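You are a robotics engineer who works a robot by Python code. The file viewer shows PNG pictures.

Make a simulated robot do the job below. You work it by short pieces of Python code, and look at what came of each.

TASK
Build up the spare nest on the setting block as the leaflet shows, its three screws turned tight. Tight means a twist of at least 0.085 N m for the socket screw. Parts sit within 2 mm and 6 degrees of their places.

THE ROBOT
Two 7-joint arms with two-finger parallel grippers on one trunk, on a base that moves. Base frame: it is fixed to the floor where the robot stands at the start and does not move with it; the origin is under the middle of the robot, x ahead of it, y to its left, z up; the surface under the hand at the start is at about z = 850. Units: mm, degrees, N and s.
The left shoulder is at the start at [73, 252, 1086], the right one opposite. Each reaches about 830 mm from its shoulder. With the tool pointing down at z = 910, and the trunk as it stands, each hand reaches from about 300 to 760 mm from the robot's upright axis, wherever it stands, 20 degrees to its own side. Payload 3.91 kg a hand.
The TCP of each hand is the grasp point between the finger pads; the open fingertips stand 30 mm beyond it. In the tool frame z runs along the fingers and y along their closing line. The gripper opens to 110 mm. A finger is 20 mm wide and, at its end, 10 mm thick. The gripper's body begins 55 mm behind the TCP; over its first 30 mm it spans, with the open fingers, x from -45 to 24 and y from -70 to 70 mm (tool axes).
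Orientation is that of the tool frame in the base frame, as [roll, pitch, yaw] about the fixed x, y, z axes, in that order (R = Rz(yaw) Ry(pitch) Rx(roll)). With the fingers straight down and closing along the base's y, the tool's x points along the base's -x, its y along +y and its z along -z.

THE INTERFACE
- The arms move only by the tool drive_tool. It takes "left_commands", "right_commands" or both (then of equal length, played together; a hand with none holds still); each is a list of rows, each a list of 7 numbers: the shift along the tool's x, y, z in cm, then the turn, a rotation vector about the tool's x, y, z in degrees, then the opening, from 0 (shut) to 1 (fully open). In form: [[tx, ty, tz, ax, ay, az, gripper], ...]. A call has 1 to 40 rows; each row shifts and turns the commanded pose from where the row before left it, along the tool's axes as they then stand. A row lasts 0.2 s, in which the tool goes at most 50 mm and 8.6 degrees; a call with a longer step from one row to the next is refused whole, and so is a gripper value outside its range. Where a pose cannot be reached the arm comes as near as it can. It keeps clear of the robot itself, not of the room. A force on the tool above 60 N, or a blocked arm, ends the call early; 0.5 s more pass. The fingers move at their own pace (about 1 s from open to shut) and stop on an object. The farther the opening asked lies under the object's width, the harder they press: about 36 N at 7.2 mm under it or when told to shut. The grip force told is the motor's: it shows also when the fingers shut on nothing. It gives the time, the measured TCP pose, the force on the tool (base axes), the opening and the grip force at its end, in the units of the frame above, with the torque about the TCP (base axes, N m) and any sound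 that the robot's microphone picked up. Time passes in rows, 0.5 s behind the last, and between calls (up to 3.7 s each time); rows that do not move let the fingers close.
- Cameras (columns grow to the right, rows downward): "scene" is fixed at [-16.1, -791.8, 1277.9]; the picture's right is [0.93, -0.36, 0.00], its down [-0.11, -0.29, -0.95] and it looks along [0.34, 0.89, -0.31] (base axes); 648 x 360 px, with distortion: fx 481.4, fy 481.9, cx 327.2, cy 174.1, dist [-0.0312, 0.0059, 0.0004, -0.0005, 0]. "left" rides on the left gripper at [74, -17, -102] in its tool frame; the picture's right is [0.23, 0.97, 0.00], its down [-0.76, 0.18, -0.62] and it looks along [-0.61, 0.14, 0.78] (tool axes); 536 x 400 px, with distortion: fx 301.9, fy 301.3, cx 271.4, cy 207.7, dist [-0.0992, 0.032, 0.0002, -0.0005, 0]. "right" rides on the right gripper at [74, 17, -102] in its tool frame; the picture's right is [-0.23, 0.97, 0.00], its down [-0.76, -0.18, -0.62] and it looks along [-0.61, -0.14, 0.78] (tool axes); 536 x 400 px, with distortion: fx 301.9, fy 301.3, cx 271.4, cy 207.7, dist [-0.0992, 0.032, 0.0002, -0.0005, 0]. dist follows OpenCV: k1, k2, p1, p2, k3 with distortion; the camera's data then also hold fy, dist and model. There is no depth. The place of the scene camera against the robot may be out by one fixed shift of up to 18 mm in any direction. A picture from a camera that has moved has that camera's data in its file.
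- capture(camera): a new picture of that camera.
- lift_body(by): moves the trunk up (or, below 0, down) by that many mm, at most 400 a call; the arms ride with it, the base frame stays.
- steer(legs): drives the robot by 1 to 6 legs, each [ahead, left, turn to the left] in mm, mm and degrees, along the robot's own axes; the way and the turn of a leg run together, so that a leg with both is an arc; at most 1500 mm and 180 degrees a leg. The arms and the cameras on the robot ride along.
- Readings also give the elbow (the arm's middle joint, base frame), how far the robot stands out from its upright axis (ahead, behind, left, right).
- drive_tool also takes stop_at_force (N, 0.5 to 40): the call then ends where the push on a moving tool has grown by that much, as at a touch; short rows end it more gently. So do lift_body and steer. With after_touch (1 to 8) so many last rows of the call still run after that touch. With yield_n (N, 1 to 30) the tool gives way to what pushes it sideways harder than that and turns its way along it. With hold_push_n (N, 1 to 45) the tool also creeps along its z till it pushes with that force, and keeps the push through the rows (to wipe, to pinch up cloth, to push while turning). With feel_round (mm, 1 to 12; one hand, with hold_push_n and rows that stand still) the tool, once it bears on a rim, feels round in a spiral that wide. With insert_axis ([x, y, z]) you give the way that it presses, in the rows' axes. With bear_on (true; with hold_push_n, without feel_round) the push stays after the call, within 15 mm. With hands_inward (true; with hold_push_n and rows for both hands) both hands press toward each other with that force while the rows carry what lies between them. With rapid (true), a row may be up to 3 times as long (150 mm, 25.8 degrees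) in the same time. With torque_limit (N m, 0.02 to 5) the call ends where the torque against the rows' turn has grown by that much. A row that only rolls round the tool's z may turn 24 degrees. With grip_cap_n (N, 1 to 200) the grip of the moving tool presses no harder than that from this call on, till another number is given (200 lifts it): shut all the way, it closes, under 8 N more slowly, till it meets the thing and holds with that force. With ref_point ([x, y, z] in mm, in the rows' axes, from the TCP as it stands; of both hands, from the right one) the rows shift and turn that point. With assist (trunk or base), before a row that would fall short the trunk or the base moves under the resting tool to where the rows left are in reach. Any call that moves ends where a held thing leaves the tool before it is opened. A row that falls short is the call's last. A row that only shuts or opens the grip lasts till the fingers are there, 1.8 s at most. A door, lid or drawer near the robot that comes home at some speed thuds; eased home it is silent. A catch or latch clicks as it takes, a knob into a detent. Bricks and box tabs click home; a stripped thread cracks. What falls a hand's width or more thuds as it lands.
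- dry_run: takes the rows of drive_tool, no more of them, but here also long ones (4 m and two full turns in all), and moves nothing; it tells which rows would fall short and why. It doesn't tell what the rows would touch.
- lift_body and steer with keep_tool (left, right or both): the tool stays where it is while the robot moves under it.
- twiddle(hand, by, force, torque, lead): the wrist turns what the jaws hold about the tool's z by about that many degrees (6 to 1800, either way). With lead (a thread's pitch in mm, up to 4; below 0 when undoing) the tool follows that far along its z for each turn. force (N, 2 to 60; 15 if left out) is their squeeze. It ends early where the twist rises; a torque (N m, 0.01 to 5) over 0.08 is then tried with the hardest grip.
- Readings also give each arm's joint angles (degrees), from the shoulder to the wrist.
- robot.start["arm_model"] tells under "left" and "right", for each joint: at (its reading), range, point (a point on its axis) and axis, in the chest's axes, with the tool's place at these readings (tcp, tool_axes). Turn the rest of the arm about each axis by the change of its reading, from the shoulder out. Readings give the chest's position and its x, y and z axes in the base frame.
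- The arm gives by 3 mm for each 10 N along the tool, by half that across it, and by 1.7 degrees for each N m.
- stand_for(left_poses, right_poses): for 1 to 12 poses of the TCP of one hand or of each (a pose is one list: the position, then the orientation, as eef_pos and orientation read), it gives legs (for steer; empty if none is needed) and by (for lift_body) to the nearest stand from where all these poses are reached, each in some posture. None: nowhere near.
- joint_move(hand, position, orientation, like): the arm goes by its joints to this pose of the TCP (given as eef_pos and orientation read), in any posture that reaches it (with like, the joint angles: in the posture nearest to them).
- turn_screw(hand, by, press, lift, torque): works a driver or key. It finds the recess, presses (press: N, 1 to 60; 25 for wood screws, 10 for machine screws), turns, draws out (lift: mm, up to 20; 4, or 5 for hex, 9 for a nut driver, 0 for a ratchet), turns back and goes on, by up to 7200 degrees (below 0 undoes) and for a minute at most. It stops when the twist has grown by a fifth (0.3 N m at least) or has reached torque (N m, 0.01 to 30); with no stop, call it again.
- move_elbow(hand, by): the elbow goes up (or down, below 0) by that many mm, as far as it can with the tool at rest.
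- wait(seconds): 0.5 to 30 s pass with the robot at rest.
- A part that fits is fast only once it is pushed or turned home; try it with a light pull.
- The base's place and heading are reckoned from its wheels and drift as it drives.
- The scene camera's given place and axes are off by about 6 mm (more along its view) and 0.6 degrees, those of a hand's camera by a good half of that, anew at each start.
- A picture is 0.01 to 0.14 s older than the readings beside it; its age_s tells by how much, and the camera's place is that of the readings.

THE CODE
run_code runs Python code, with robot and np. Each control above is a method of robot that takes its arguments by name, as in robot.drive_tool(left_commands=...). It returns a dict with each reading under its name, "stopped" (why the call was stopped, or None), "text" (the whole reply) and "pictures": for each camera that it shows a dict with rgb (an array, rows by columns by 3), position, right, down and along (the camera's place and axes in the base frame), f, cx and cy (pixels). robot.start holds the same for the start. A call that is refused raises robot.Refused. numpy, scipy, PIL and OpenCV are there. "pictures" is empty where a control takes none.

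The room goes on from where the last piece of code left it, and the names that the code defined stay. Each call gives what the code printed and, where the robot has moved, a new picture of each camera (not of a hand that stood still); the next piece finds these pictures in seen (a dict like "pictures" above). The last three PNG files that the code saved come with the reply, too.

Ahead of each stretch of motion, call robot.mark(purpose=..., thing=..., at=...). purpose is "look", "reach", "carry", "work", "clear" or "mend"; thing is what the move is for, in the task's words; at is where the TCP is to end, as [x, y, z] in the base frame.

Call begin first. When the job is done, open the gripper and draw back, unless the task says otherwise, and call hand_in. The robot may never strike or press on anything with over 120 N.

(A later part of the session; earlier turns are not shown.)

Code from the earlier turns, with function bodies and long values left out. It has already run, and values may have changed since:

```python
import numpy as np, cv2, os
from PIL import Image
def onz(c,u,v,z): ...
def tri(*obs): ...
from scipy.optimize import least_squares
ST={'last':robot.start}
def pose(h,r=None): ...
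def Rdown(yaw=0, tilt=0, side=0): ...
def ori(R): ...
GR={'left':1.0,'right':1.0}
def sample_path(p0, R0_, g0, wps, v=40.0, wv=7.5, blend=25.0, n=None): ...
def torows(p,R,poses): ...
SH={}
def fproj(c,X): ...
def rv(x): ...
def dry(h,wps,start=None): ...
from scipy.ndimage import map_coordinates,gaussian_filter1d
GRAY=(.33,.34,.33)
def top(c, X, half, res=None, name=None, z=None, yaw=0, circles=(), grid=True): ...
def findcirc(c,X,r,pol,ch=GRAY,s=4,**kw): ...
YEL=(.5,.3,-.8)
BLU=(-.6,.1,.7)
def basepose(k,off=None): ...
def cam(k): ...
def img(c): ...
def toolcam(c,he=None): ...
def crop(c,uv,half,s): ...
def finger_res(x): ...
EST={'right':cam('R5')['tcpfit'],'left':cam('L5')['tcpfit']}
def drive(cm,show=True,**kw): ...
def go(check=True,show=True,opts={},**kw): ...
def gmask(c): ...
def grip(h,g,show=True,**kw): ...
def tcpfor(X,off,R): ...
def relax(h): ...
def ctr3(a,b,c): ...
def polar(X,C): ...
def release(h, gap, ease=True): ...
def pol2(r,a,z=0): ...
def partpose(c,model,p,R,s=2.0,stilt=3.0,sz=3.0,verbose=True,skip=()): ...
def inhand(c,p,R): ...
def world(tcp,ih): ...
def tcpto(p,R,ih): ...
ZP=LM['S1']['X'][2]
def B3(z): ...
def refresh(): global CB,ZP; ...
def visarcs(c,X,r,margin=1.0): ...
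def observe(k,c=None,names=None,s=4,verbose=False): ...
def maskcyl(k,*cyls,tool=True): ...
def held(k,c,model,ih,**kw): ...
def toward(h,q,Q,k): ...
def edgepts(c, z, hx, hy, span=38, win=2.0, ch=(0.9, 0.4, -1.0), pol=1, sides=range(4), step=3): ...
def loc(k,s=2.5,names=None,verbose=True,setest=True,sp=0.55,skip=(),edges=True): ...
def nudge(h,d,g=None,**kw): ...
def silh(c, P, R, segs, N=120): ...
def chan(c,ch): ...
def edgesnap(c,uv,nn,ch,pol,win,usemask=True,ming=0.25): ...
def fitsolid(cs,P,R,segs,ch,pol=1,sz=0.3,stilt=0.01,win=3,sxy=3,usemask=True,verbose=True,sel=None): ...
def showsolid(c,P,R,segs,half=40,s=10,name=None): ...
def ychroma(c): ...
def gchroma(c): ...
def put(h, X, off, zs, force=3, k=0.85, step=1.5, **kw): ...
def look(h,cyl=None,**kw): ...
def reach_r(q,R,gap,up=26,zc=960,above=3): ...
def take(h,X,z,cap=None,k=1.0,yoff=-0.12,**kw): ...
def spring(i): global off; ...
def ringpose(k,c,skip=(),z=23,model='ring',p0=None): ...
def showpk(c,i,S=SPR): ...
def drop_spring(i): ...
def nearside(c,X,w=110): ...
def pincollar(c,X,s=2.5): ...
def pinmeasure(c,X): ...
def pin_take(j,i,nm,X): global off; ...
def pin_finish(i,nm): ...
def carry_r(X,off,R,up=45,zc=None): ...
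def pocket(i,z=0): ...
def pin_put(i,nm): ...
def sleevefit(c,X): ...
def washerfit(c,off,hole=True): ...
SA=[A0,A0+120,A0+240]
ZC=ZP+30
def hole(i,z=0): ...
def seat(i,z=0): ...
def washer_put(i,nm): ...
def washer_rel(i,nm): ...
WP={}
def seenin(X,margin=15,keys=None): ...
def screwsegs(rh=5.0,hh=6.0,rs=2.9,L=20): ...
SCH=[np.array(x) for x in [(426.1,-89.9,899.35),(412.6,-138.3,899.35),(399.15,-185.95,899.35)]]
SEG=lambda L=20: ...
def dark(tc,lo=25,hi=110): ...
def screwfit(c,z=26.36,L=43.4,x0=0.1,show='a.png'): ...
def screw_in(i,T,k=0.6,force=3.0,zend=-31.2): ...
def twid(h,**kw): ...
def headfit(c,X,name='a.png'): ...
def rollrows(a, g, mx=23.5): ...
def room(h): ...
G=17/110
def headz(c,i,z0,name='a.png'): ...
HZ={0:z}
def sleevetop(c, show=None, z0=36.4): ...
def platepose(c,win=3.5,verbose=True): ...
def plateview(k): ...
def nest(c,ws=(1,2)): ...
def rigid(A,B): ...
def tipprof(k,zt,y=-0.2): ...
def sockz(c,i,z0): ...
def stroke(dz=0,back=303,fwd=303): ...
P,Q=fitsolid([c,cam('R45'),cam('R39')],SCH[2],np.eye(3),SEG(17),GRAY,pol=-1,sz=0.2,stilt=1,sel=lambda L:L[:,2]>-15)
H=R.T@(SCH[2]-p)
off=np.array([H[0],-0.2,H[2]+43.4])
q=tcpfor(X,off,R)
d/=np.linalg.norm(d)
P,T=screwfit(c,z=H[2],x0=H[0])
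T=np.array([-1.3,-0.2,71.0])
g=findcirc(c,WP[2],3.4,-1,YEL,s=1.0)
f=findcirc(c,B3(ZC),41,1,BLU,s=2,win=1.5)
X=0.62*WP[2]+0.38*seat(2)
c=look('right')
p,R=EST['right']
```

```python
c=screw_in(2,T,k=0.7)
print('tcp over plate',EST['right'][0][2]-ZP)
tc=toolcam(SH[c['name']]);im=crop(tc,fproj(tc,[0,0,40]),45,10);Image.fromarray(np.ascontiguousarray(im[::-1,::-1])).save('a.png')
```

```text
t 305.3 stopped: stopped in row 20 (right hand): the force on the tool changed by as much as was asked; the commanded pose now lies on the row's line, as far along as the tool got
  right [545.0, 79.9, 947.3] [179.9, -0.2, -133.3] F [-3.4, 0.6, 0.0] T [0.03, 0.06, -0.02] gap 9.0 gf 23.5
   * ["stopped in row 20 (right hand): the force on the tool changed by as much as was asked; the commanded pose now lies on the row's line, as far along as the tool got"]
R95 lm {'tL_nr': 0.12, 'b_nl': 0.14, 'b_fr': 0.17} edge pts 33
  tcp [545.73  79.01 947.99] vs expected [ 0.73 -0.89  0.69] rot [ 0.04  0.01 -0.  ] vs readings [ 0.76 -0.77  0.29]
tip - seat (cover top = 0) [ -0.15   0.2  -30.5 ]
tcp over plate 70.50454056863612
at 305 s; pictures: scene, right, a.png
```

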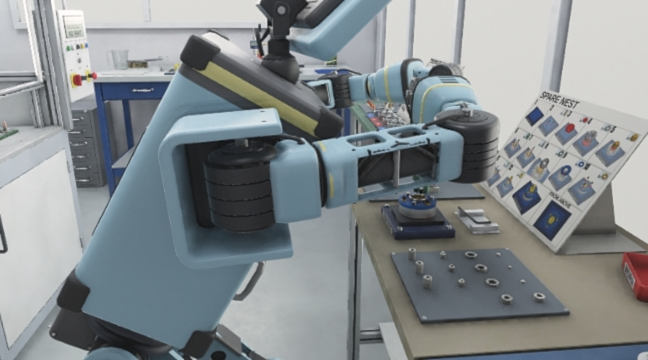

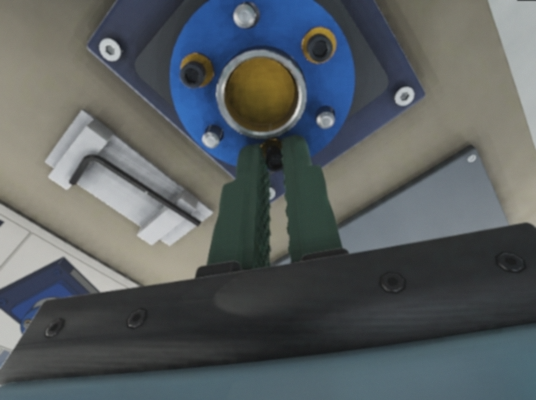

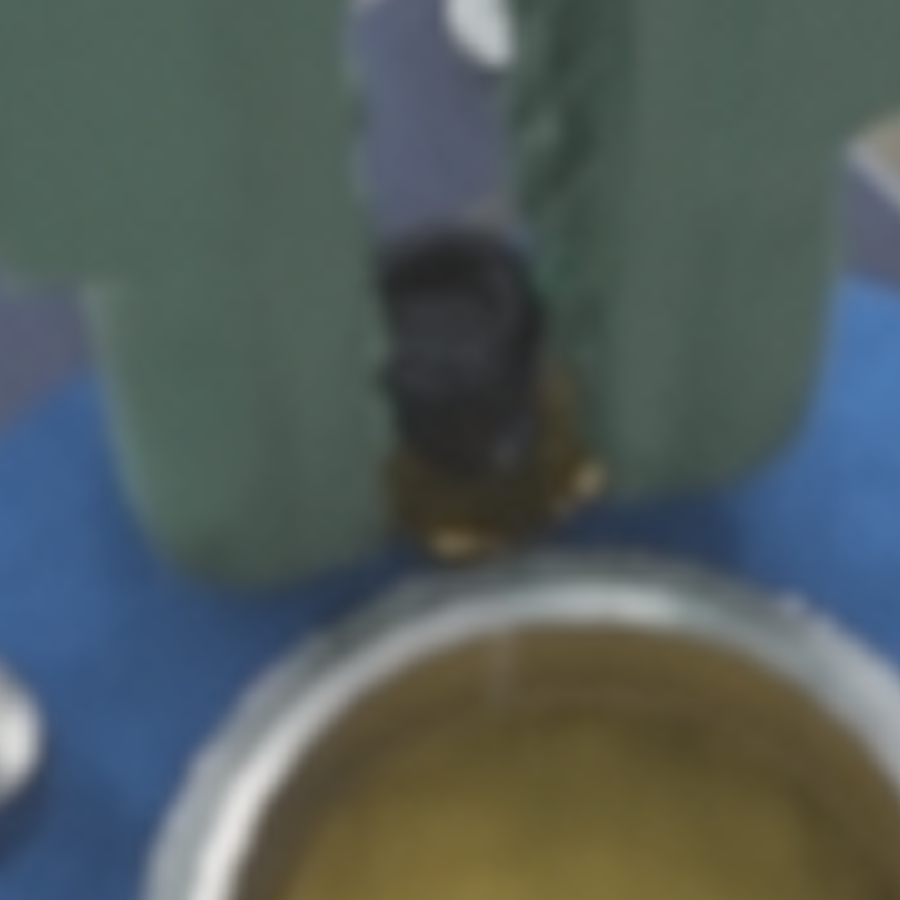

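```python
N=B3(ZP+71.3)+pol2(30,SA[2])
robot.mark(purpose='work',thing='third screw',at=list(N))
grip('right',G)
c=look('right');p,R=EST['right'];print('tcp - axis',p-N);sockz(c,2,ZP+43)
d=R.T@((N-p)*[0.85,0.85,0.85])/10
rows=[[*map(float,d),0,0,0,G],[0,0,0,0,0,0,G],[0,0,0,0,0,0,0]]+rollrows(303,0)+[[0,0,0,0,0,0,G]]
drive({'right_commands':rows},grip_cap_n=15,torque_limit=0.15)
print(ST['last']['right_joint angles'])
c=look('right',edges=False);print('tcp - axis',EST['right'][0]-N,'over plate',EST['right'][0][2]-ZP)
sockz(c,2,ZP+42.2);z=headz(c,2,ZP+42.2)
```

```text
t 305.8 stopped: None
  right [547.2, 80.0, 949.2] [179.9, -0.2, -133.3] F [-0.1, 0.0, 0.3] T [0.02, -0.03, -0.01] gap 16.9 gf 0.0
R96 lm {'tL_nr': 0.15, 'b_nl': 0.17, 'b_fr': 0.22, 'b_fl': 0.12} edge pts 37
  tcp [547.05  78.36 947.94] vs expected [ 1.32 -0.66 -0.05] rot [ 0.03  0.06 -0.02] vs readings [ 0.04 -1.12  0.11]
tcp - axis [ 0.4  -1.22 -0.85]
  socket: top over plate 44.74 side [-0.21  0.28] r 3.41 inl 0.34
t 310.2 stopped: None
  right [545.7, 79.1, 948.2] [-179.9, -0.1, -76.4] F [-0.3, 0.3, 0.3] T [0.0, 0.03, -0.03] gap 16.8 gf 0.2
[133.4, -7.1, -93.2, 78.7, -77.4, 87.8, 149.3]
R97 lm {'b_fl': 0.04} edge pts 0
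  tcp [546.6   79.23 947.7 ] vs expected [-0.11 -0.16 -0.95] rot [-0.02 -0.41 -0.07] vs readings [ 0.19 -0.69 -0.34]
tcp - axis [-0.05 -0.34 -1.08] over plate 70.22153422279564
  socket: top over plate 41.17 side [-0.02 -0.  ] r 4.91 inl 0.59
head top over plate 41.94 side error [0.01 0.  ]
at 310 s; pictures: scene, right, a.png
```

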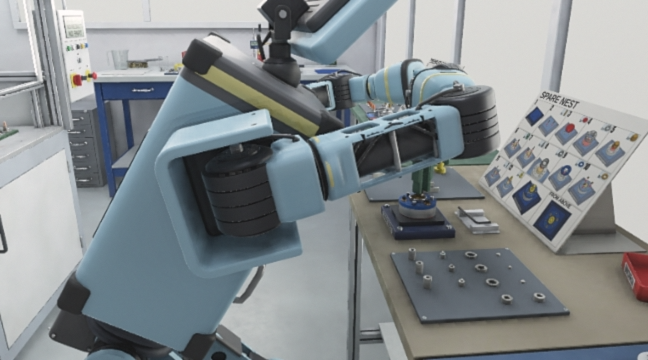

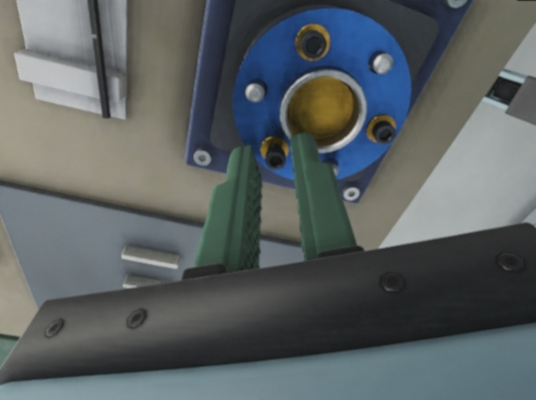

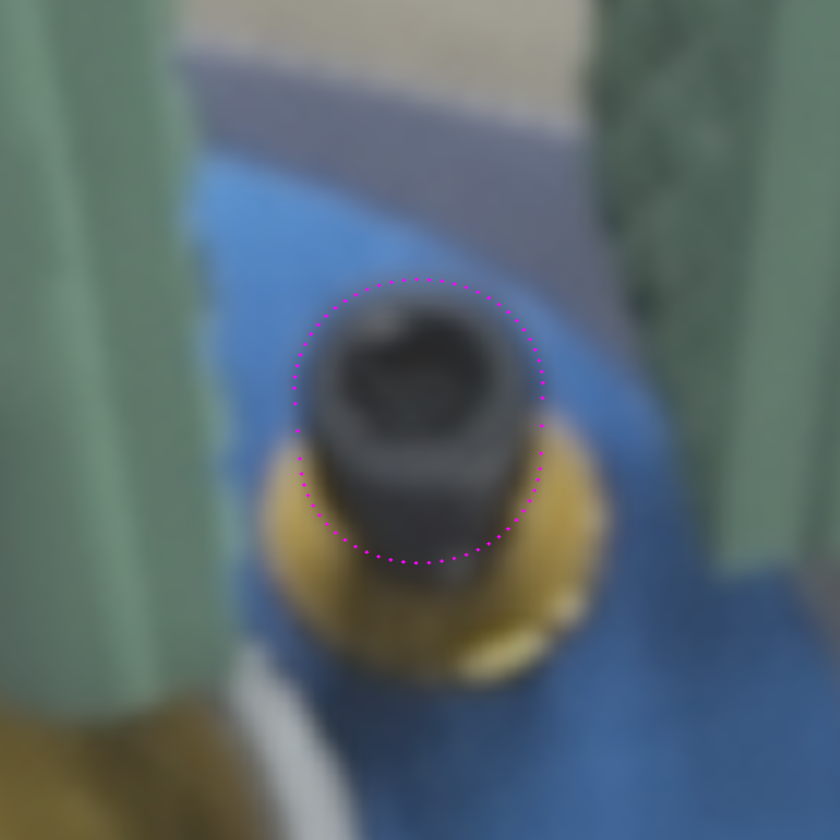

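```python
c=loc('R97',edges=True);print('over plate',EST['right'][0][2]-ZP)
stroke(-0.6)
c=look('right');print('tcp - axis',EST['right'][0]-N,'over plate',EST['right'][0][2]-ZP)
z=headz(c,2,ZP+41.2)
f=findcirc(c,B3(ZC),41,1,BLU,s=2,win=1.5);print('   cover',f['X']-B3(ZC),round(f['r'],2),round(f['inl'],2))
```

```text
R97 lm {'b_fl': 0.11} edge pts 34
  tcp [546.59  78.98 948.14] vs expected [-0.01 -0.25  0.43] rot [-0.01  0.01  0.02] vs readings [ 0.18 -0.94  0.09]
over plate 70.65366875554571
t 317.6 stopped: None
  right [547.0, 81.3, 950.9] [179.8, 0.0, -76.3] F [-0.1, -0.2, 0.0] T [0.01, -0.02, -0.03] gap 16.9 gf 0.0
R98 lm {'b_fl': 0.07} edge pts 34
  tcp [546.63  79.13 949.18] vs expected [0.04 0.16 0.45] rot [-0.12  0.27  0.1 ] vs readings [ 0.17 -1.31 -0.09]
tcp - axis [-0.02 -0.44  0.4 ] over plate 71.70170673493476
head top over plate 41.02 side error [0.01 0.  ]
   cover [0.19 0.   0.  ] 40.87 0.78
at 318 s; pictures: scene, a.png
```

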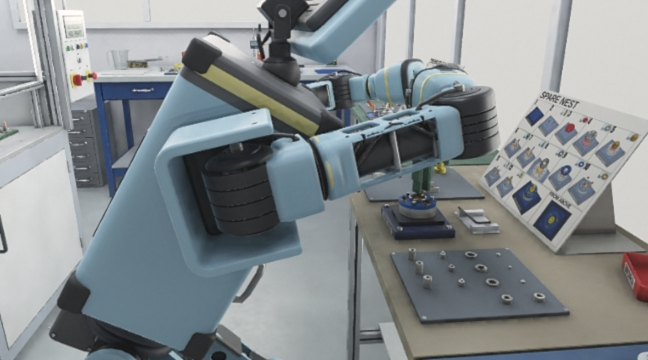

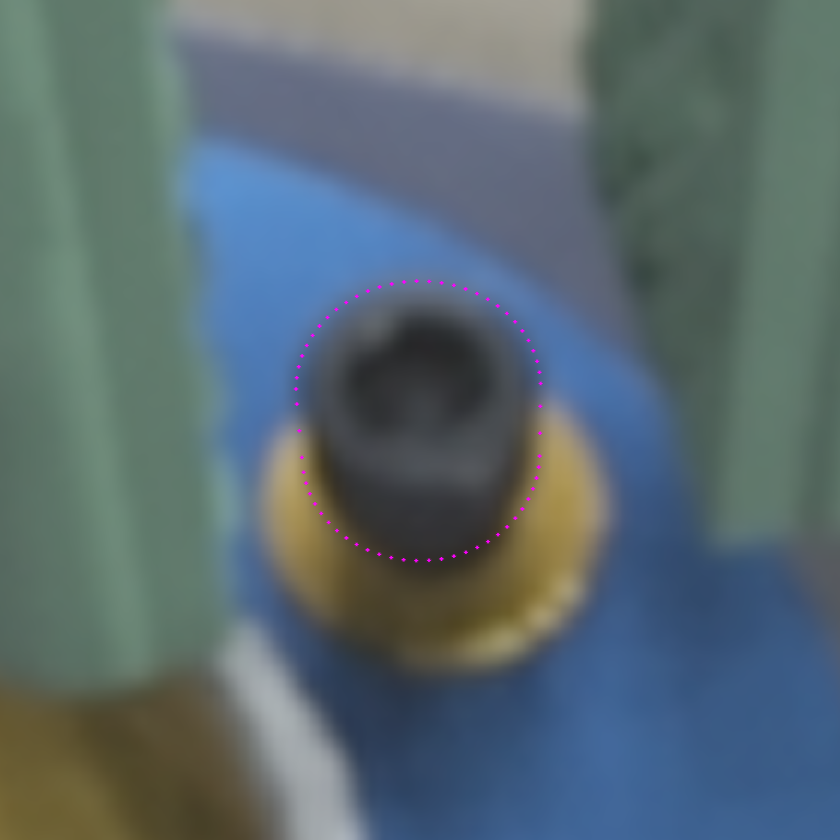

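```python
stroke(0.65)
c=look('right');print('tcp - axis',EST['right'][0]-N,'over plate',EST['right'][0][2]-ZP)
HZ[2]=headz(c,2,ZP+40.2,None)
f=findcirc(c,B3(ZC),41,1,BLU,s=2,win=1.5);print('   cover',f['X']-B3(ZC),round(f['r'],2),round(f['inl'],2))
print(seenin((640,35,871),margin=40))
ims=[top(cam(k),(648,30,870),70,res=0.2) for k in ('R64','R88','R95')]
Image.fromarray(np.hstack(ims)).save('a.png')
```

```text
t 325.1 stopped: None
  right [545.1, 80.0, 948.3] [-179.9, -0.2, -76.5] F [0.1, 0.1, -0.2] T [-0.02, -0.02, -0.04] gap 17.0 gf 0.1
R99 lm {'b_fl': 0.1} edge pts 36
  tcp [546.85  79.26 948.22] vs expected [ 0.22  0.13 -0.31] rot [-0.12 -0.34 -0.18] vs readings [ 1.42 -0.93  0.47]
tcp - axis [ 0.2  -0.31 -0.56] over plate 70.74086035683979
head top over plate 40.03 side error [-0.06 -0.  ]
   cover [-0.4  0.6  0. ] 40.88 0.8
[('R0', 508, 255, 53, 21), ('L0', 506, 0, 44, -23), ('R8', 299, 0, 40, -8), ('R9', 262, 0, 35, -21), ('R10', 254, 0, 32, -21), ('R11', 254, 0, 32, -21), ('R12', 253, 0, 32, -21), ('R14', 242, 0, 38, -8), ('R15', 231, 0, 36, -8), ('L8', 251, 0, 38, -17), ('L9', 247, 0, 38, -17), ('L10', 241, 0, 36, -16), ('L11', 241, 0, 36, -16), ('L12', 241, 0, 36, -16), ('L13', 353, 0, 26, -67), ('L15', 251, 0, 40, 0), ('L16', 250, 0, 40, -1), ('L17', 241, 0, 38, -1), ('L18', 241, 0, 38, -1), ('L19', 241, 0, 38, -1), ('L22', 268, 255, 43, -10), ('L23', 256, 0, 40, -10), ('L24', 256, 0, 40, -10), ('R19', 227, 0, 47, -19), ('R20', 221, 0, 45, -18), ('R21', 221, 0, 45, -18), ('R24', 255, 255, 42, -39), ('R25', 247, 0, 40, -39), ('R26', 247, 0, 40, -39), ('R29', 267, 0, 39, 5), ('R30', 260, 0, 37, 4), ('R31', 260, 0, 37, 4), ('R34', 270, 0, 40, 5), ('R35', 267, 0, 39, 5), ('R36', 265, 0, 39, 4), ('R37', 261, 0, 38, 5), ('R38', 261, 0, 38, 5), ('R41', 234, 0, 48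, -18), ('R42', 230, 0, 47, -18), ('R43', 223, 0, 46, -18), ('R44', 223, 0, 46, -18), ('R47', 257, 255, 42, -39), ('R48', 254, 255, 41, -39), ('R49', 248, 0, 40, -39), ('R50', 248, 0, 40, -39), ('L28', 269, 255, 43, -9), ('L29', 267, 255, 43, -9), ('L30', 257, 0, 41, -9), ('L31', 257, 0, 41, -9), ('L32', 257, 0, 41, -9), ('L35', 271, 255, 43, -13), ('L36', 267, 255, 43, -13), ('L37', 256, 0, 40, -13), ('L38', 256, 0, 40, -13), ('L39', 326, 0, 36, -99), ('R55', 281, 0, 38, -18), ('R56', 276, 0, 37, -17), ('R57', 275, 0, 36, -17), ('R58', 275, 0, 36, -17), ('R59', 275, 0, 36, -17), ('R62', 220, 255, 51, -26), ('R63', 215, 255, 50, -26), ('R64', 213, 255, 50, -26), ('R65', 214, 255, 50, -26), ('R66', 214, 255, 50, -26), ('R69', 234, 255, 47, -10), ('R70', 226, 255, 46, -9), ('R71', 228, 255, 46, -9), ('R72', 227, 255, 46, -9), ('R75', 304, 0, 44, -18), ('L40', 326, 0, 36, -99), ('R76', 276, 0, 38, -17), ('R86', 278, 0, 51, 15), ('R87', 245, 0, 45, 15), ('R88', 216, 255, 53, 36), ('R89', 215, 255, 53, 37), ('R90', 215, 255, 54, 37), ('R93', 267, 255, 55, 1), ('R94', 259, 255, 54, -1), ('R95', 230, 255, 49, -1), ('R96', 229, 255, 49, -1), ('R97', 197, 255, 61, 17), ('R98', 197, 255, 62, 17), ('R99', 197, 255, 61, 16)]
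at 325 s; pictures: scene
```

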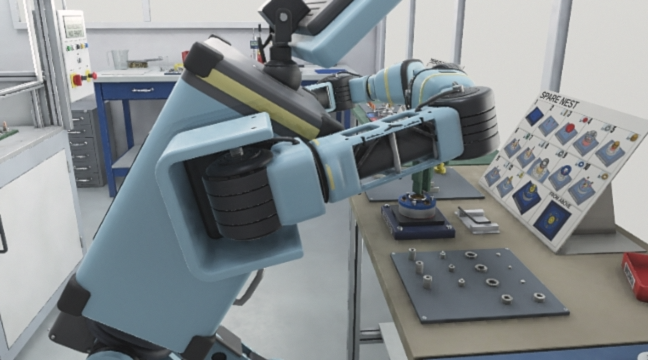

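```python
ims=[top(cam(k),(648,30,870),70,res=0.24) for k in ('R64','R88','R95')]
Image.fromarray(np.hstack(ims)).save('b.png');print(np.hstack(ims).shape)
```

```text
(584, 1752, 3)
at 325 s; pictures: b.png
```

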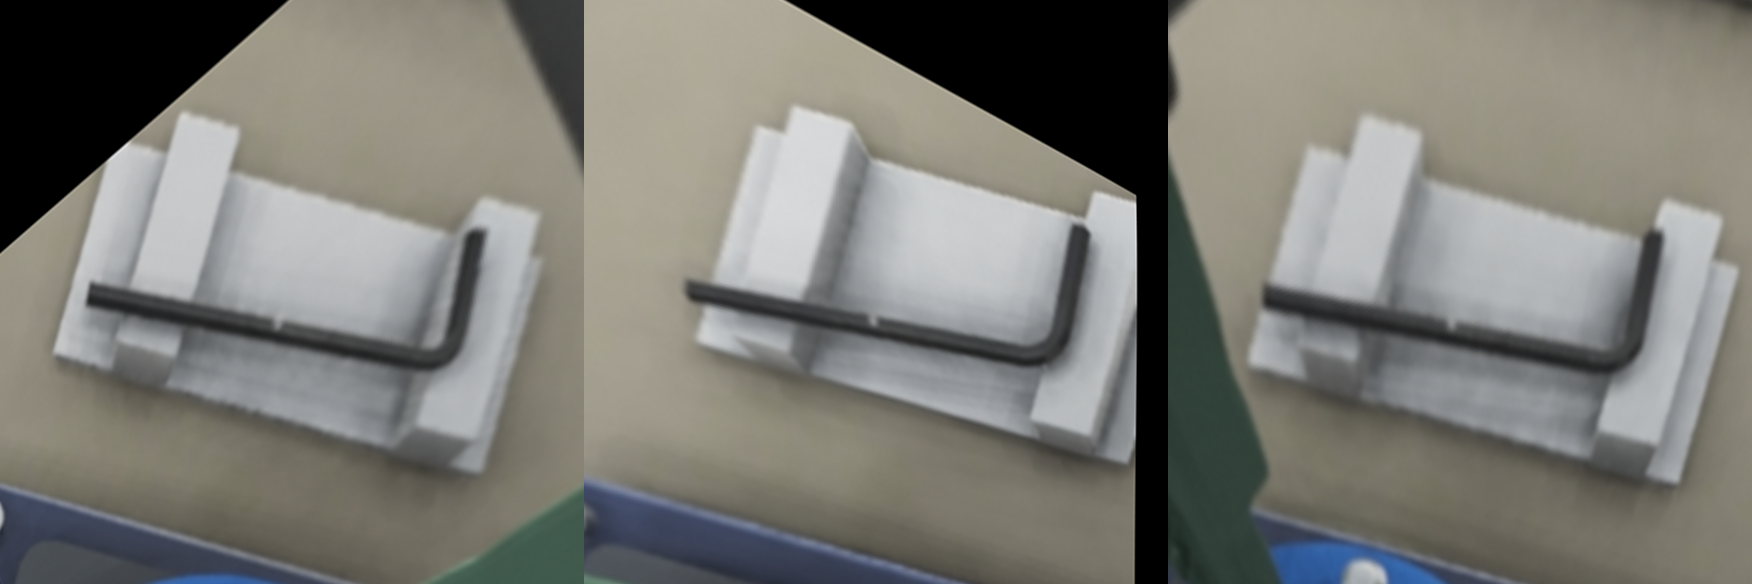

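```python
def topxy(u,v,X=(648,30,870),half=70,res=0.24): return np.array([X[0]+half-v*res,X[1]+half-u*res,X[2]])
def tri_top(*obs):
    o=[]
    for k,u,v in obs:
        c=cam(k);uv=fproj(c,topxy(u,v));o.append((c,*uv))
    return tri(*o)
for nm,obs in {'rail1 far-left':[('R64',181,111),('R88',792-584,105),('R95',1363-1168,114)],'rail1 far-right':[('R64',240,127),('R88',851-584,121),('R95',1422-1168,130)],
  'rail2 near-left':[('R64',418,426),('R88',1032-584,419),('R95',1597-1168,428)],'rail2 near-right':[('R64',474,441),('R88',1090-584,436),('R95',1656-1168,444)],
  'rail2 far-left':[('R64',482,197),('R88',1094-584,191),('R95',1665-1168,200)],
  'base near-left':[('R64',55,353),('R88',696-584,340),('R95',1249-1168,362)],'base far-left':[('R64',112,140),('R88',757-584,126),('R95',1309-1168,146)],'base near-right':[('R64',484,472),('R88',1128-584,461),('R95',1678-1168,484)],
  'key tip':[('R64',89,293),('R88',687-584,289),('R95',1265-1168,296)],'short end':[('R64',477,231),('R88',1081-584,226),('R95',1654-1168,232)],'mark':[('R64',277,322),('R88',874-584,319),('R95',1452-1168,324)]}.items():
    print(nm,*tri_top(*obs))
def centreline(c,A,B,n=12,w=5.5):
    # darkest ridge across the bar A->B: returns pixel centres and widths (mm)
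    out=[]
    for t in np.linspace(0,1,n):
        X=A+(B-A)*t;v=X-c['position'];nn=np.cross(B-A,v);nn/=np.linalg.norm(nn);s=np.arange(-w,w+.01,0.1)
        uv=fproj(c,X+s[:,None]*nn)
        if uv.min()<3 or uv[:,0].max()>532 or uv[:,1].max()>396: continue
        I=map_coordinates(img(c).max(2),[uv[:,1],uv[:,0]],order=3);g=gaussian_filter1d(I,2,order=1)
        m=len(s)//2;j0=np.argmin(gaussian_filter1d(I,12)[m-20:m+21])+m-20
        a=np.argmin(g[:j0]);b=j0+np.argmax(g[j0:])
        if not 3.3<s[b]-s[a]<7: continue
        out.append((X+nn*(s[a]+s[b])/2,s[b]-s[a]))
    return out
KV=['R62','R64','R88','R90','R93','R95','R47','L35']
x=np.array([631.5,-9.5,870.5,79.0,0,0])
def keyframe(x):
    Q=rv([0,0,x[3]])@rv([0,x[4],0])@rv([x[5],0,0]);return np.array(x[:3]),Q[:,0],-Q[:,1]
for it in range(3):
    K,a,b=keyframe(x);D=[]
    for k in KV:
        c=cam(k)
        for arm,(A,B) in enumerate(((K+14*a,K+84*a),(K+13*b,K+28*b))):
            for X,w in centreline(c,A,B,14 if arm==0 else 6):
                if gmask(SH[k])[tuple(np.round(fproj(c,X))[::-1].astype(int))]: D.append((arm,c['position'],(X-c['position'])/np.linalg.norm(X-c['position']),w))
    def f(x):
        K,a,b=keyframe(x);r=[]
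        for arm,o,d,w in D:
            n=np.cross((a,b)[arm],d);r.append((K-o)@n/np.linalg.norm(n))
        return np.r_[r,x[4]/5,x[5]/2]
    o=least_squares(f,x,loss='soft_l1',f_scale=0.2);x=o.x
    print(x,len(D),np.median(np.abs(o.fun)).round(2),np.median([d[3] for d in D]))
KEY0=keyframe(x);print(KEY0)
```

```text
rail1 far-left [700.33  54.33 861.6 ] [0.26, 0.16, 0.4]
rail1 far-right [696.24  39.47 861.65] [0.25, 0.16, 0.38]
rail2 near-left [621.62  -5.5  860.84] [0.43, 0.24, 0.51]
rail2 near-right [617.81 -20.19 860.42] [0.17, 0.23, 0.37]
rail2 far-left [678.66 -21.63 861.61] [0.26, 0.17, 0.39]
base near-left [647.26  85.67 850.48] [0.32, 0.36, 0.3]
base far-left [705.47  70.   849.57] [0.49, 0.2, 0.61]
base near-right [615.11 -29.36 850.26] [0.12, 0.3, 0.28]
key tip [651.33  78.05 865.46] [0.14, 0.27, 0.33]
short end [668.02 -18.49 864.09] [0.21, 0.06, 0.17]
mark [643.74  31.91 866.04] [0.13, 0.13, 0.21]
[634.23 -11.68 864.28  78.85   0.03   0.  ] 142 0.07 4.999999999999982
[634.52 -12.09 863.76  79.18  -0.45   0.26] 138 0.07 5.1999999999999815
[634.54 -12.09 863.74  79.2   -0.45   0.3 ] 136 0.06 5.1999999999999815
(array([634.54, -12.09, 863.74]), array([0.19, 0.98, 0.01]), array([ 0.98, -0.19, -0.01]))
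at 325 s; pictures: none, as the robot has not moved
```

```python
K0=np.array([634.5,-12.1,863.95]);KY=79.2;ka=pol2(1,KY);kb=pol2(1,KY-90);KL=91.7;KS=34.1
c=cam('R95');print('leaflet foot',[onz(c,u,v,848).round(0) for u,v in ((2,203),(70,245),(137,287))])
SL=48.0;ZK=27.0
RLp=Rdown(KY-180);qL=K0+SL*ka+[0,0,ZK];print(qL,RLp.round(2))
def handover(H,a,yaw=KY-180):
    RL=Rdown(yaw,tilt=a);xL,yL,zL=RL.T
    RR=np.stack([-yL,-zL,xL],1);pR=np.array(H)+ZK*zL+(-SL+1.5)*xL
    return RL,pR,RR
for H,a in (((600,60,1000),50),((590,70,1010),55),((580,60,1000),45)):
    RL,pR,RR=handover(H,a);print(H,a,pR,ori(RR),ori(RL))
    print(' L',dry('left',[(qL+[0,0,50],RLp),(qL,RLp),(qL+[0,0,50],RLp),(H,RL)]))
    p,R=pose('right')
    print(' R',dry('right',[(p+[0,-20,40],Rdown(150)),(p+[0,-120,100],Rdown(260)),(pR-110*RR[:,2],RR),(pR,RR)]))
```

```text
leaflet foot [array([740., -73., 848.]), array([761., -11., 848.]), array([788.,  64., 848.])]
[643.49  35.05 890.95] [[ 0.19  0.98  0.  ]
 [ 0.98 -0.19  0.  ]
 [ 0.    0.   -1.  ]]
(600, 60, 1000) 50 [ 590.52   10.32 1018.27] [140.    0.  169.2] [180.   50.   79.2]
 L left hand would fall short: row 1, 2, 3, 4 (row 1: the arm would meet the other arm; short by 21.0 mm and 0.0 degrees; another posture of the arm reaches the last pose; with assist the robot looks for a place from which the rows are in reach)
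 R every row is in reach
(590, 70, 1010) 55 [ 580.86   22.08 1032.6 ] [145.    0.  169.2] [180.   55.   79.2]
 L left hand would fall short: row 1, 2, 3, 4 (row 1: the arm would meet the other arm; short by 21.0 mm and 0.0 degrees; another posture of the arm reaches the last pose; with assist the robot looks for a place from which the rows are in reach)
 R every row is in reach
(580, 60, 1000) 45 [ 570.26    8.95 1013.79] [135.    0.  169.2] [180.   45.   79.2]
 L left hand would fall short: row 1, 2, 3, 4 (row 1: the arm would meet the other arm; short by 21.0 mm and 0.0 degrees; the last pose is in reach with the trunk moved by 50.0 mm; with assist the robot looks for a place from which the rows are in reach)
 R every row is in reach
at 325 s; pictures: scene
```

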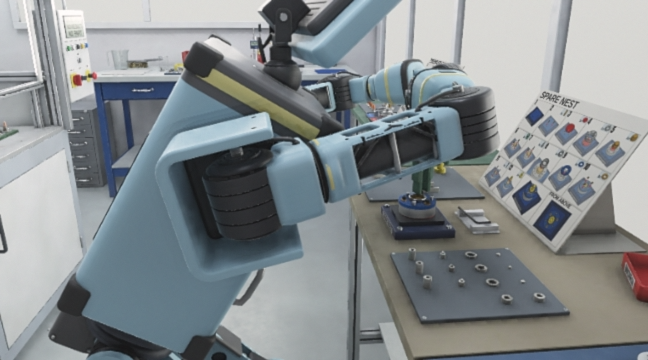

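```python
def dry2(L,Rr,gl=0.1,gr=0.2):
    return robot.dry_run(left_commands=torows(*pose('left'),[(np.array(q,float),Q,gl) for q,Q in L]),right_commands=torows(*pose('right'),[(np.array(q,float),Q,gr) for q,Q in Rr]))['text']
pl,Rl=pose('left');p,R=pose('right')
for H,a in (((600,60,1000),50),((590,70,1010),55),((580,60,1000),45),((600,40,1000),60)):
    RL,pR,RR=handover(H,a);Wt=pR-130*RR[:,2]+[0,-20,0]
    L=[(pl,Rl),(pl,Rl),(qL+[0,0,50],RLp),(qL,RLp),(qL+[0,0,50],RLp),(H,RL),(H,RL),(H,RL)]
    Rr=[(p+[0,-20,40],Rdown(150)),(p+[0,-120,100],Rdown(260)),(Wt,RR),(Wt,RR),(Wt,RR),(Wt,RR),(pR-45*RR[:,2],RR),(pR,RR)]
    print(H,a,Wt,dry2(L,Rr))
```

```text
(600, 60, 1000) 50 [ 574.87  -91.76 1117.85] every row is in reach
(590, 70, 1010) 55 [ 566.89  -71.17 1139.09] every row is in reach
(580, 60, 1000) 45 [ 553.04 -101.35 1105.71] every row is in reach
(600, 40, 1000) 60 [ 579.08  -89.66 1139.35] every row is in reach
at 325 s; pictures: scene
```

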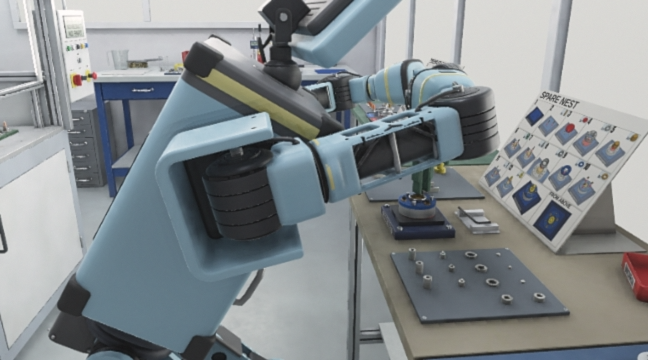

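```python
HO=np.array([600,60,990.]);RL,pR,RR=handover(HO,50);Wt=pR-110*RR[:,2]+[0,-20,0]
p,R=EST['right'];pl,Rl=EST['left']
A=sample_path(p,R,GR['right'],[(p+[0,0,18],None,None),(p+[0,-35,50],Rdown(135),22/110),(p+[10,-130,105],Rdown(255),22/110),(Wt,RR,22/110)],blend=9,wv=8.2)
Bq=sample_path(pl,Rl,GR['left'],[(qL+[2,8,55],RLp,20/110),(qL+[0,0,11],RLp,20/110)],blend=14,v=28)
n=len(A);print(n,len(Bq))
Bq=[(pl,Rl,GR['left'])]*(n-len(Bq))+Bq
cm={'right_commands':torows(p,R,A),'left_commands':torows(pl,Rl,Bq)}
t=robot.dry_run(**cm)['text'];print(t);assert 'short' not in t
robot.mark(purpose='reach',thing='hex key',at=list(qL))
drive(cm)
c=look('left');p,R=EST['left'];print('key point in tool',R.T@(K0+SL*ka-p),'dir',R.T@ka)
cl=centreline(c,K0+20*ka,K0+85*ka,14);print([round(float((onz(c,*fproj(c,X),K0[2])-K0)@kb),2) for X,w in cl])
print(ST['last']['right_joint angles'],ST['last']['left_joint angles'])
```

```text
33 10
every row is in reach
t 332.2 stopped: None
  right [576.9, -79.0, 1092.4] [140.0, -0.1, 169.5] F [0.4, 0.0, 0.2] T [-0.01, 0.01, -0.02] gap 22.0 gf 0.0
  left [643.1, 35.1, 901.4] [-179.8, -0.1, 79.3] F [0.5, 0.5, 0.3] T [0.03, 0.0, 0.0] gap 20.6 gf 0.1
L41 lm {'b_fr': 0.06, 'b_fl': 0.67} edge pts 43
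  tcp [643.51  34.7  901.63] vs expected [ 0.02 -0.35 -0.32] rot [0.09 0.16 0.06] vs readings [ 0.26  0.11 -0.36]
key point in tool [ 0.3   0.03 37.69] dir [1. 0. 0.]
[-0.05, 0.05, 0.05, 0.05, 0.1, 0.05, 0.15, 0.05, 0.15, 0.2, 0.3, 0.4, 0.4, 0.35]
[121.1, 27.0, -60.1, 93.2, -72.5, 82.8, -111.9] [118.4, 23.7, -82.2, 87.6, 86.9, -96.5, -24.9]
at 332 s; pictures: scene, right, left
```

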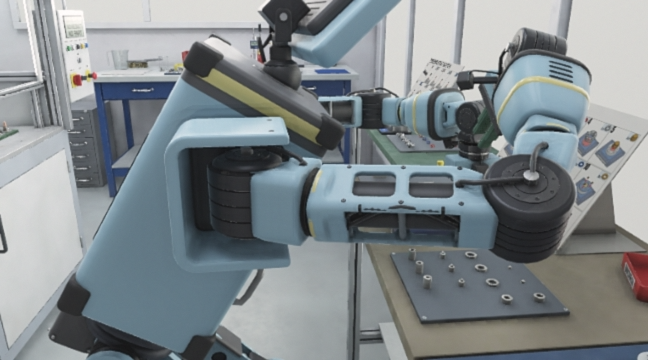

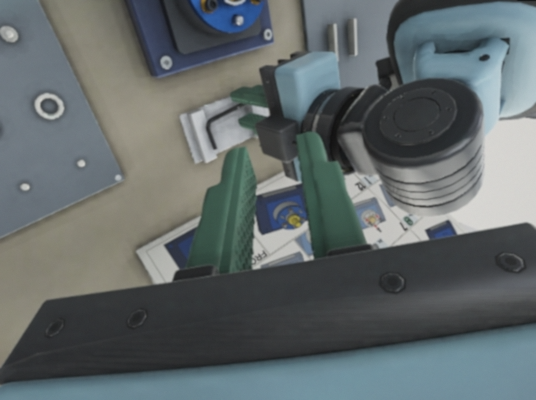

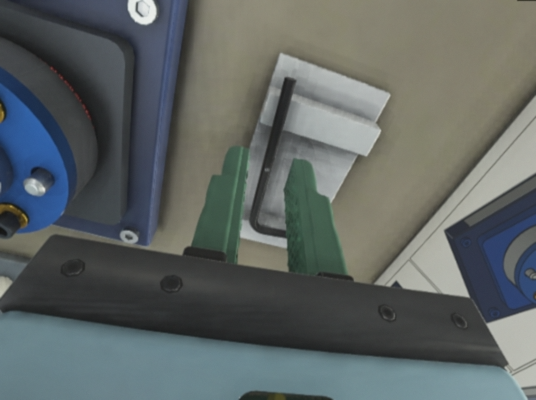

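```python
take('left',K0+SL*ka,qL[2],cap=200,k=0.6,yoff=0.25)
c=look('left');p,R=EST['left'];print('key point in tool',R.T@(K0+SL*ka-p),'corner',R.T@(K0-p),'tip',R.T@(K0+KL*ka-p))
LK=(R.T@(K0-p),R.T@ka,R.T@kb);LPICK=(p.copy(),R.copy())
def keypts(K,a,b):
    t=np.linspace(0,np.pi/2,6)[:,None];r=7.5
    return np.vstack([K+a*np.linspace(KL,r,22)[:,None],K+r*(a+b)-r*(np.cos(t)*b+np.sin(t)*a),K+b*np.linspace(r,KS,8)[:,None]])
def showpts(c,Ps,X,half=90,s=5,name=None):
    ce=fproj(c,np.array(X,float));im=crop(c,ce,half,s)
    for P_,col in Ps:
        for a in (fproj(c,P_)-ce+half)*s: cv2.circle(im,(int(a[0]*8),int(a[1]*8)),12,col,-1,cv2.LINE_AA,3)
    im=np.ascontiguousarray(im[::-1,::-1])
    if name: Image.fromarray(im).save(name)
    return im
showpts(c,[(keypts(K0,ka,kb),(255,0,255))],K0+48*ka,95,5,'a.png');
```

```text
t 333.6 stopped: None
  left [642.9, 36.9, 891.2] [-179.8, -0.1, 79.3] F [0.0, -0.5, -0.4] T [0.01, 0.01, -0.03] gap 4.7 gf 36.3
L42 lm {'b_fl': 0.96} edge pts 42
  tcp [643.08  35.66 891.65] vs expected [-0.28  0.72  0.7 ] rot [-0.02  0.02  0.05] vs readings [ 0.29 -1.26  0.15]
key point in tool [-0.54  0.61 27.7 ] corner [-48.54   0.52  27.67] tip [43.16  0.7  27.73]
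at 334 s; pictures: scene, left, a.png
```

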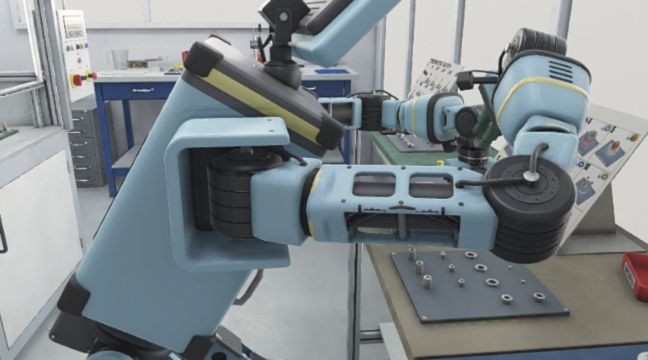

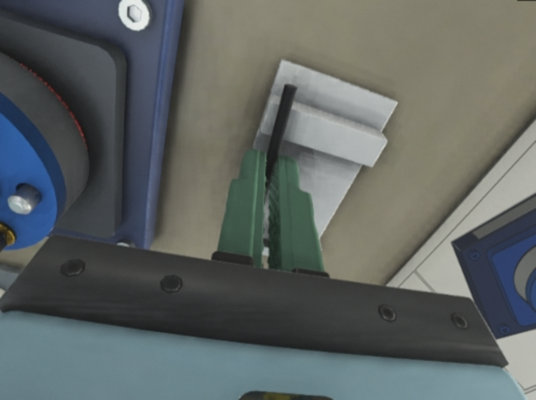

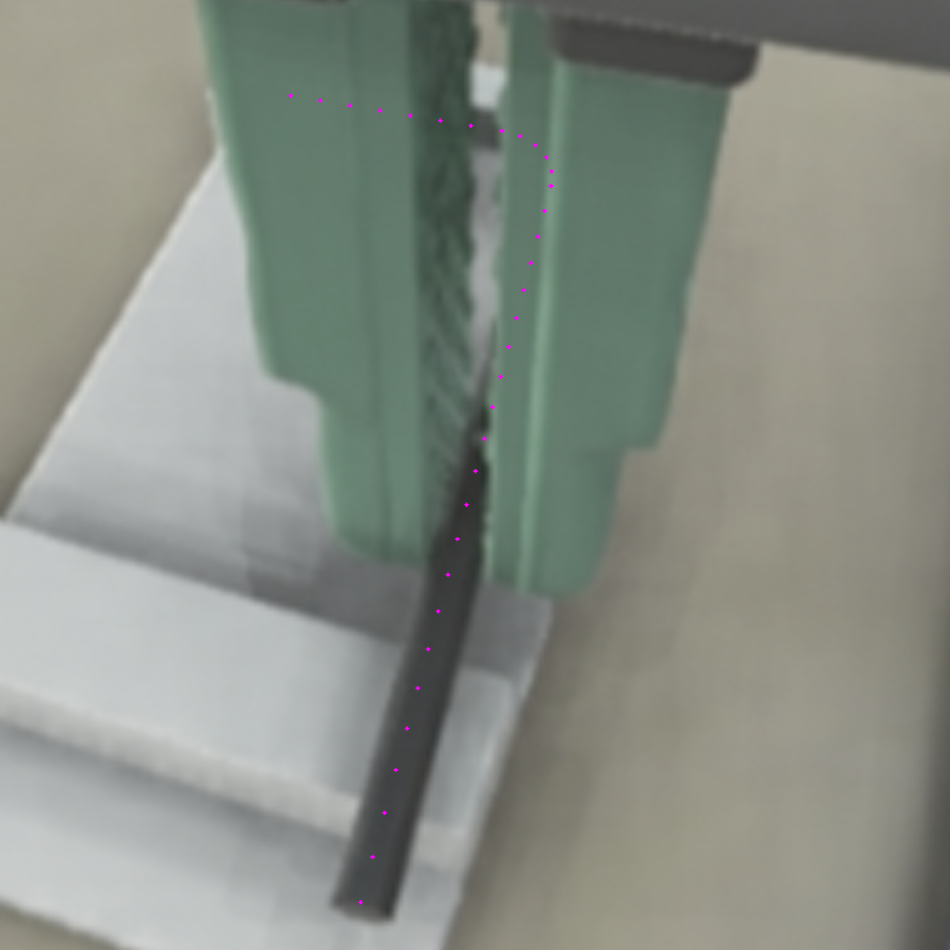

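```python
def rightfor(pL,RL,LK,zc=-1.5):
    K=pL+RL@LK[0];a=RL@LK[1];b=RL@LK[2];n=np.cross(a,-b)
    RR=np.stack([-b,n,a],1);return K-zc*a+0.2*n,RR
LK=(np.array([-48.5,0.35,27.7]),np.array([1.,0,0]),np.array([0,1.,0]))
pR,RR=rightfor(HO,RL,LK);print(pR,ori(RR))
p,R=EST['right'];pl,Rl=EST['left']
Bq=sample_path(pl,Rl,0,[(pl+[0,0,30],None,0),(pl+[-14,14,72],Rdown(KY-180,tilt=18),0),(HO,RL,0)],blend=14,v=30,wv=7)
A=sample_path(p,R,GR['right'],[(pR-46*RR[:,2],RR,22/110)],v=22)
n=len(Bq)+2;Bq=Bq+[Bq[-1]]*2;A=[(p,R,GR['right'])]*(n-len(A))+A
cm={'right_commands':torows(p,R,A),'left_commands':torows(pl,Rl,Bq)}
t=robot.dry_run(**cm)['text'];print(t);assert 'short' not in t
robot.mark(purpose='carry',thing='hex key',at=list(HO))
drive(cm)
cL=look('left');cR=look('right')
pl,Rl=EST['left'];Kw=(pl+Rl@LK[0],Rl@LK[1],Rl@LK[2])
p,R=EST['right'];print('corner in right',R.T@(Kw[0]-p),R.T@Kw[1],R.T@Kw[2])
Image.fromarray(np.hstack([showpts(cc,[(keypts(*Kw),(255,0,255))],Kw[0]+40*Kw[1],85,5) for cc in (cL,cR)])).save('a.png')
```

```text
[ 590.74    9.57 1008.33] [140.    0.  169.2]
every row is in reach
t 336.4 stopped: None
  right [584.5, -18.6, 1044.4] [139.9, 0.0, 169.2] F [-0.5, 0.0, -1.1] T [-0.03, -0.02, -0.02] gap 22.0 gf 0.0
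  left [600.1, 60.0, 991.3] [179.6, 49.9, 79.0] F [-0.3, 0.0, -0.4] T [0.0, -0.04, 0.0] gap 4.7 gf 36.2
L43 lm {'tR_fl': 0.57, 'tR_nr': 0.03} edge pts 18
  tcp [600.4   60.34 989.53] vs expected [ 0.4   0.34 -0.47] rot [ 0.07 -0.27  0.08] vs readings [ 0.42  0.13 -0.76]
R100 lm {'tR_fl': 0.08, 'b_fr': 0.24, 'b_fl': 0.09} edge pts 46
  tcp [ 584.35  -19.89 1043.17] vs expected [-0.84 -0.41 -0.4 ] rot [0.11 0.07 0.04] vs readings [-0.59 -1.6  -0.51]
corner in right [-1.14  0.33 45.24] [-0.  0.  1.] [-1.  0. -0.]
at 336 s; pictures: scene, right, left, a.png
```

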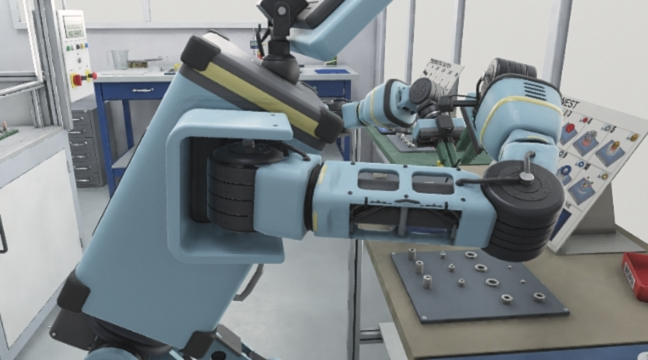

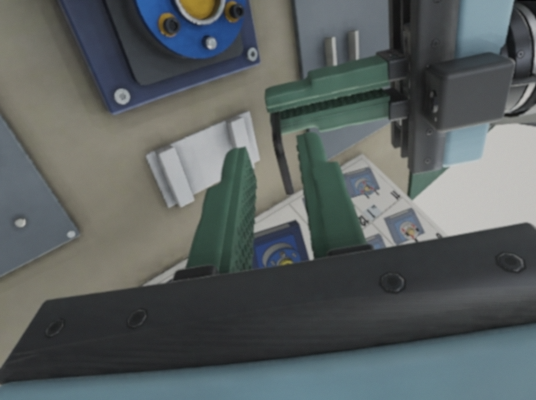

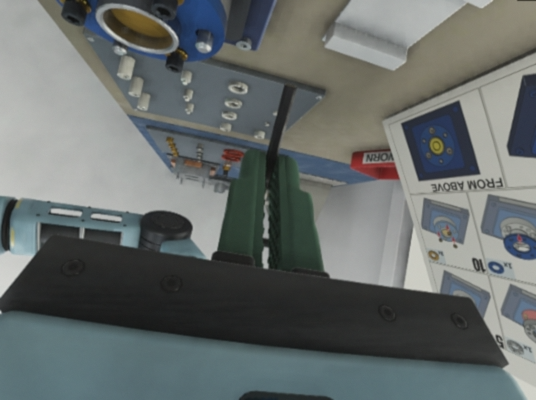

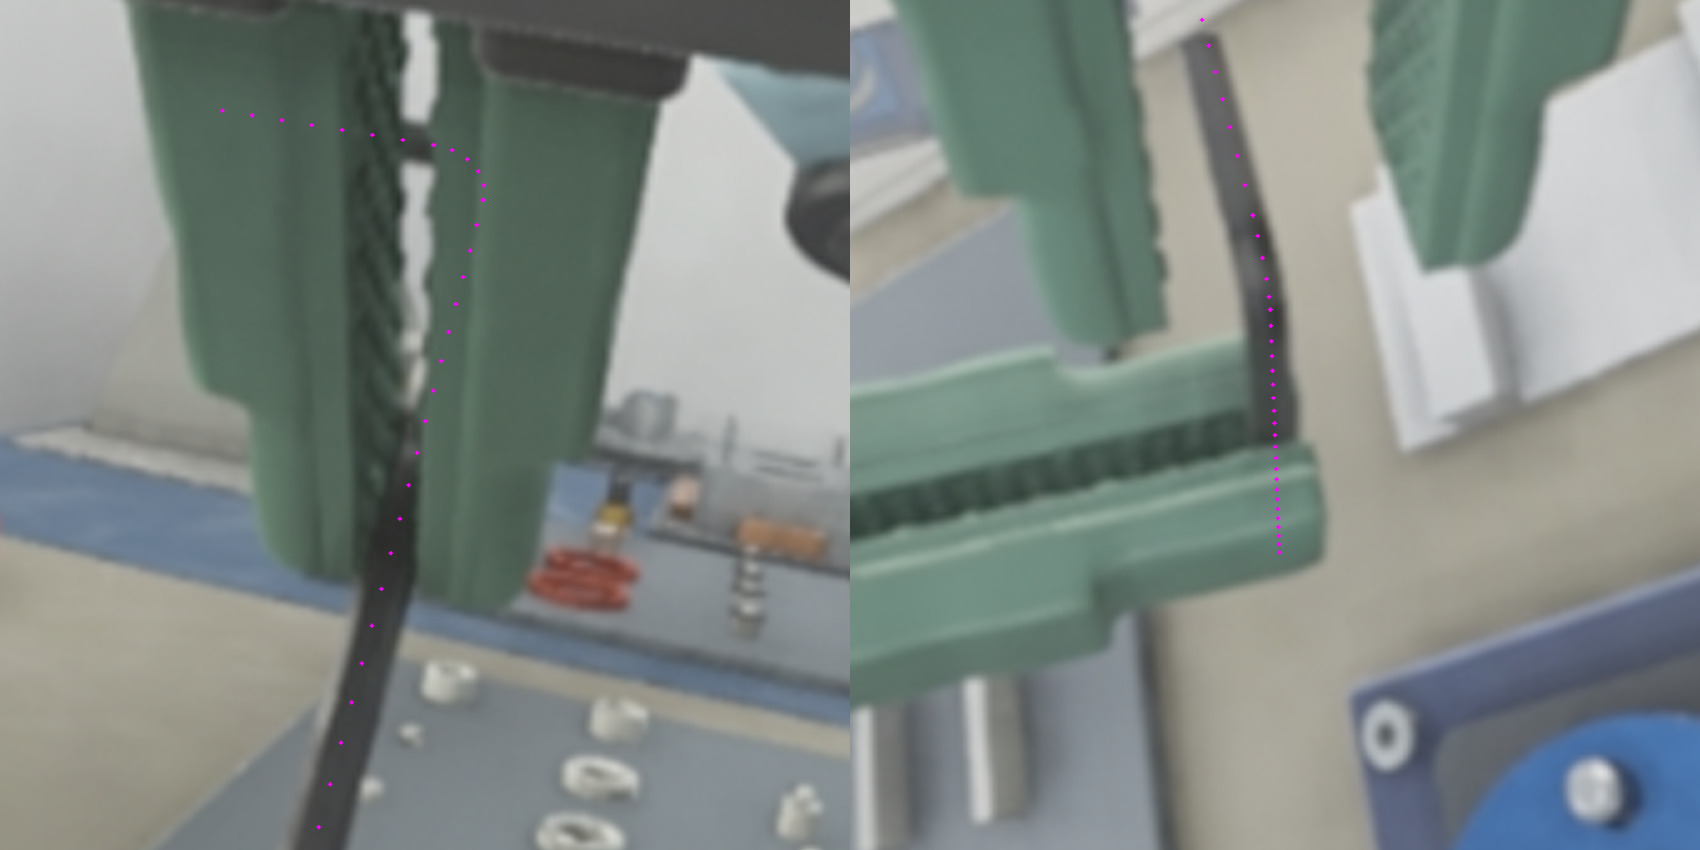

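```python
def rel(cL,cR,LK):
    out=[]
    for (pl,Rl),(p,R) in ((cL['tcpfit'],cR['tcpfit']),(basepose(cL['name']),basepose(cR['name']))):
        out.append(R.T@(pl+Rl@LK[0]-p));print('  corner in right',out[-1],'long',(R.T@Rl@LK[1]).round(4),'short',(R.T@Rl@LK[2]).round(4))
    return np.mean(out,0)
e=rel(cL,cR,LK)
p,R=EST['right'];q=p+R@np.array([0.85*e[0],0.85*(e[1]+0.5),e[2]+1.5])
robot.mark(purpose='reach',thing='hex key',at=list(q))
go(right=[(q,R,16/110)],v=14)
cL=look('left');cR=look('right');e=rel(cL,cR,LK)
pl,Rl=EST['left'];Kw=(pl+Rl@LK[0],Rl@LK[1],Rl@LK[2])
Image.fromarray(np.hstack([showpts(cc,[(keypts(*Kw),(255,0,255))],Kw[0]+45*Kw[1],hh,s) for cc,hh,s in ((cL,85,5),(cR,53,8))][1:])).save('a.png')
```

```text
corner in right [-1.14  0.33 45.24] long [-0.  0.  1.] short [-1.  0. -0.]
  corner in right [-0.47 -0.93 43.81] long [-0. -0.  1.] short [-1.  0. -0.]
t 338.3 stopped: None
  right [591.0, 11.3, 1008.3] [139.9, -0.1, 169.2] F [0.4, 0.6, -1.2] T [-0.04, -0.01, -0.01] gap 15.7 gf 0.2
L44 lm {'tR_nr': 0.11} edge pts 17
  tcp [600.33  60.24 989.96] vs expected [-0.08 -0.1   0.43] rot [ 0.   -0.05 -0.04] vs readings [ 0.3   0.13 -0.36]
R101 lm {'tR_fl': 0.06, 'b_fr': 0.14, 'b_fl': 0.02} edge pts 49
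  tcp [ 590.58    9.51 1007.47] vs expected [ 0.04  0.27 -0.6 ] rot [-0.01  0.08  0.08] vs readings [-0.3  -1.42  0.06]
  corner in right [-0.35  0.51 -1.82] long [-0.01  0.    1.  ] short [-1.    0.   -0.01]
  corner in right [-0.1  -0.42 -3.21] long [-0.01  0.    1.  ] short [-1.    0.   -0.01]
at 338 s; pictures: scene, right, a.png
```

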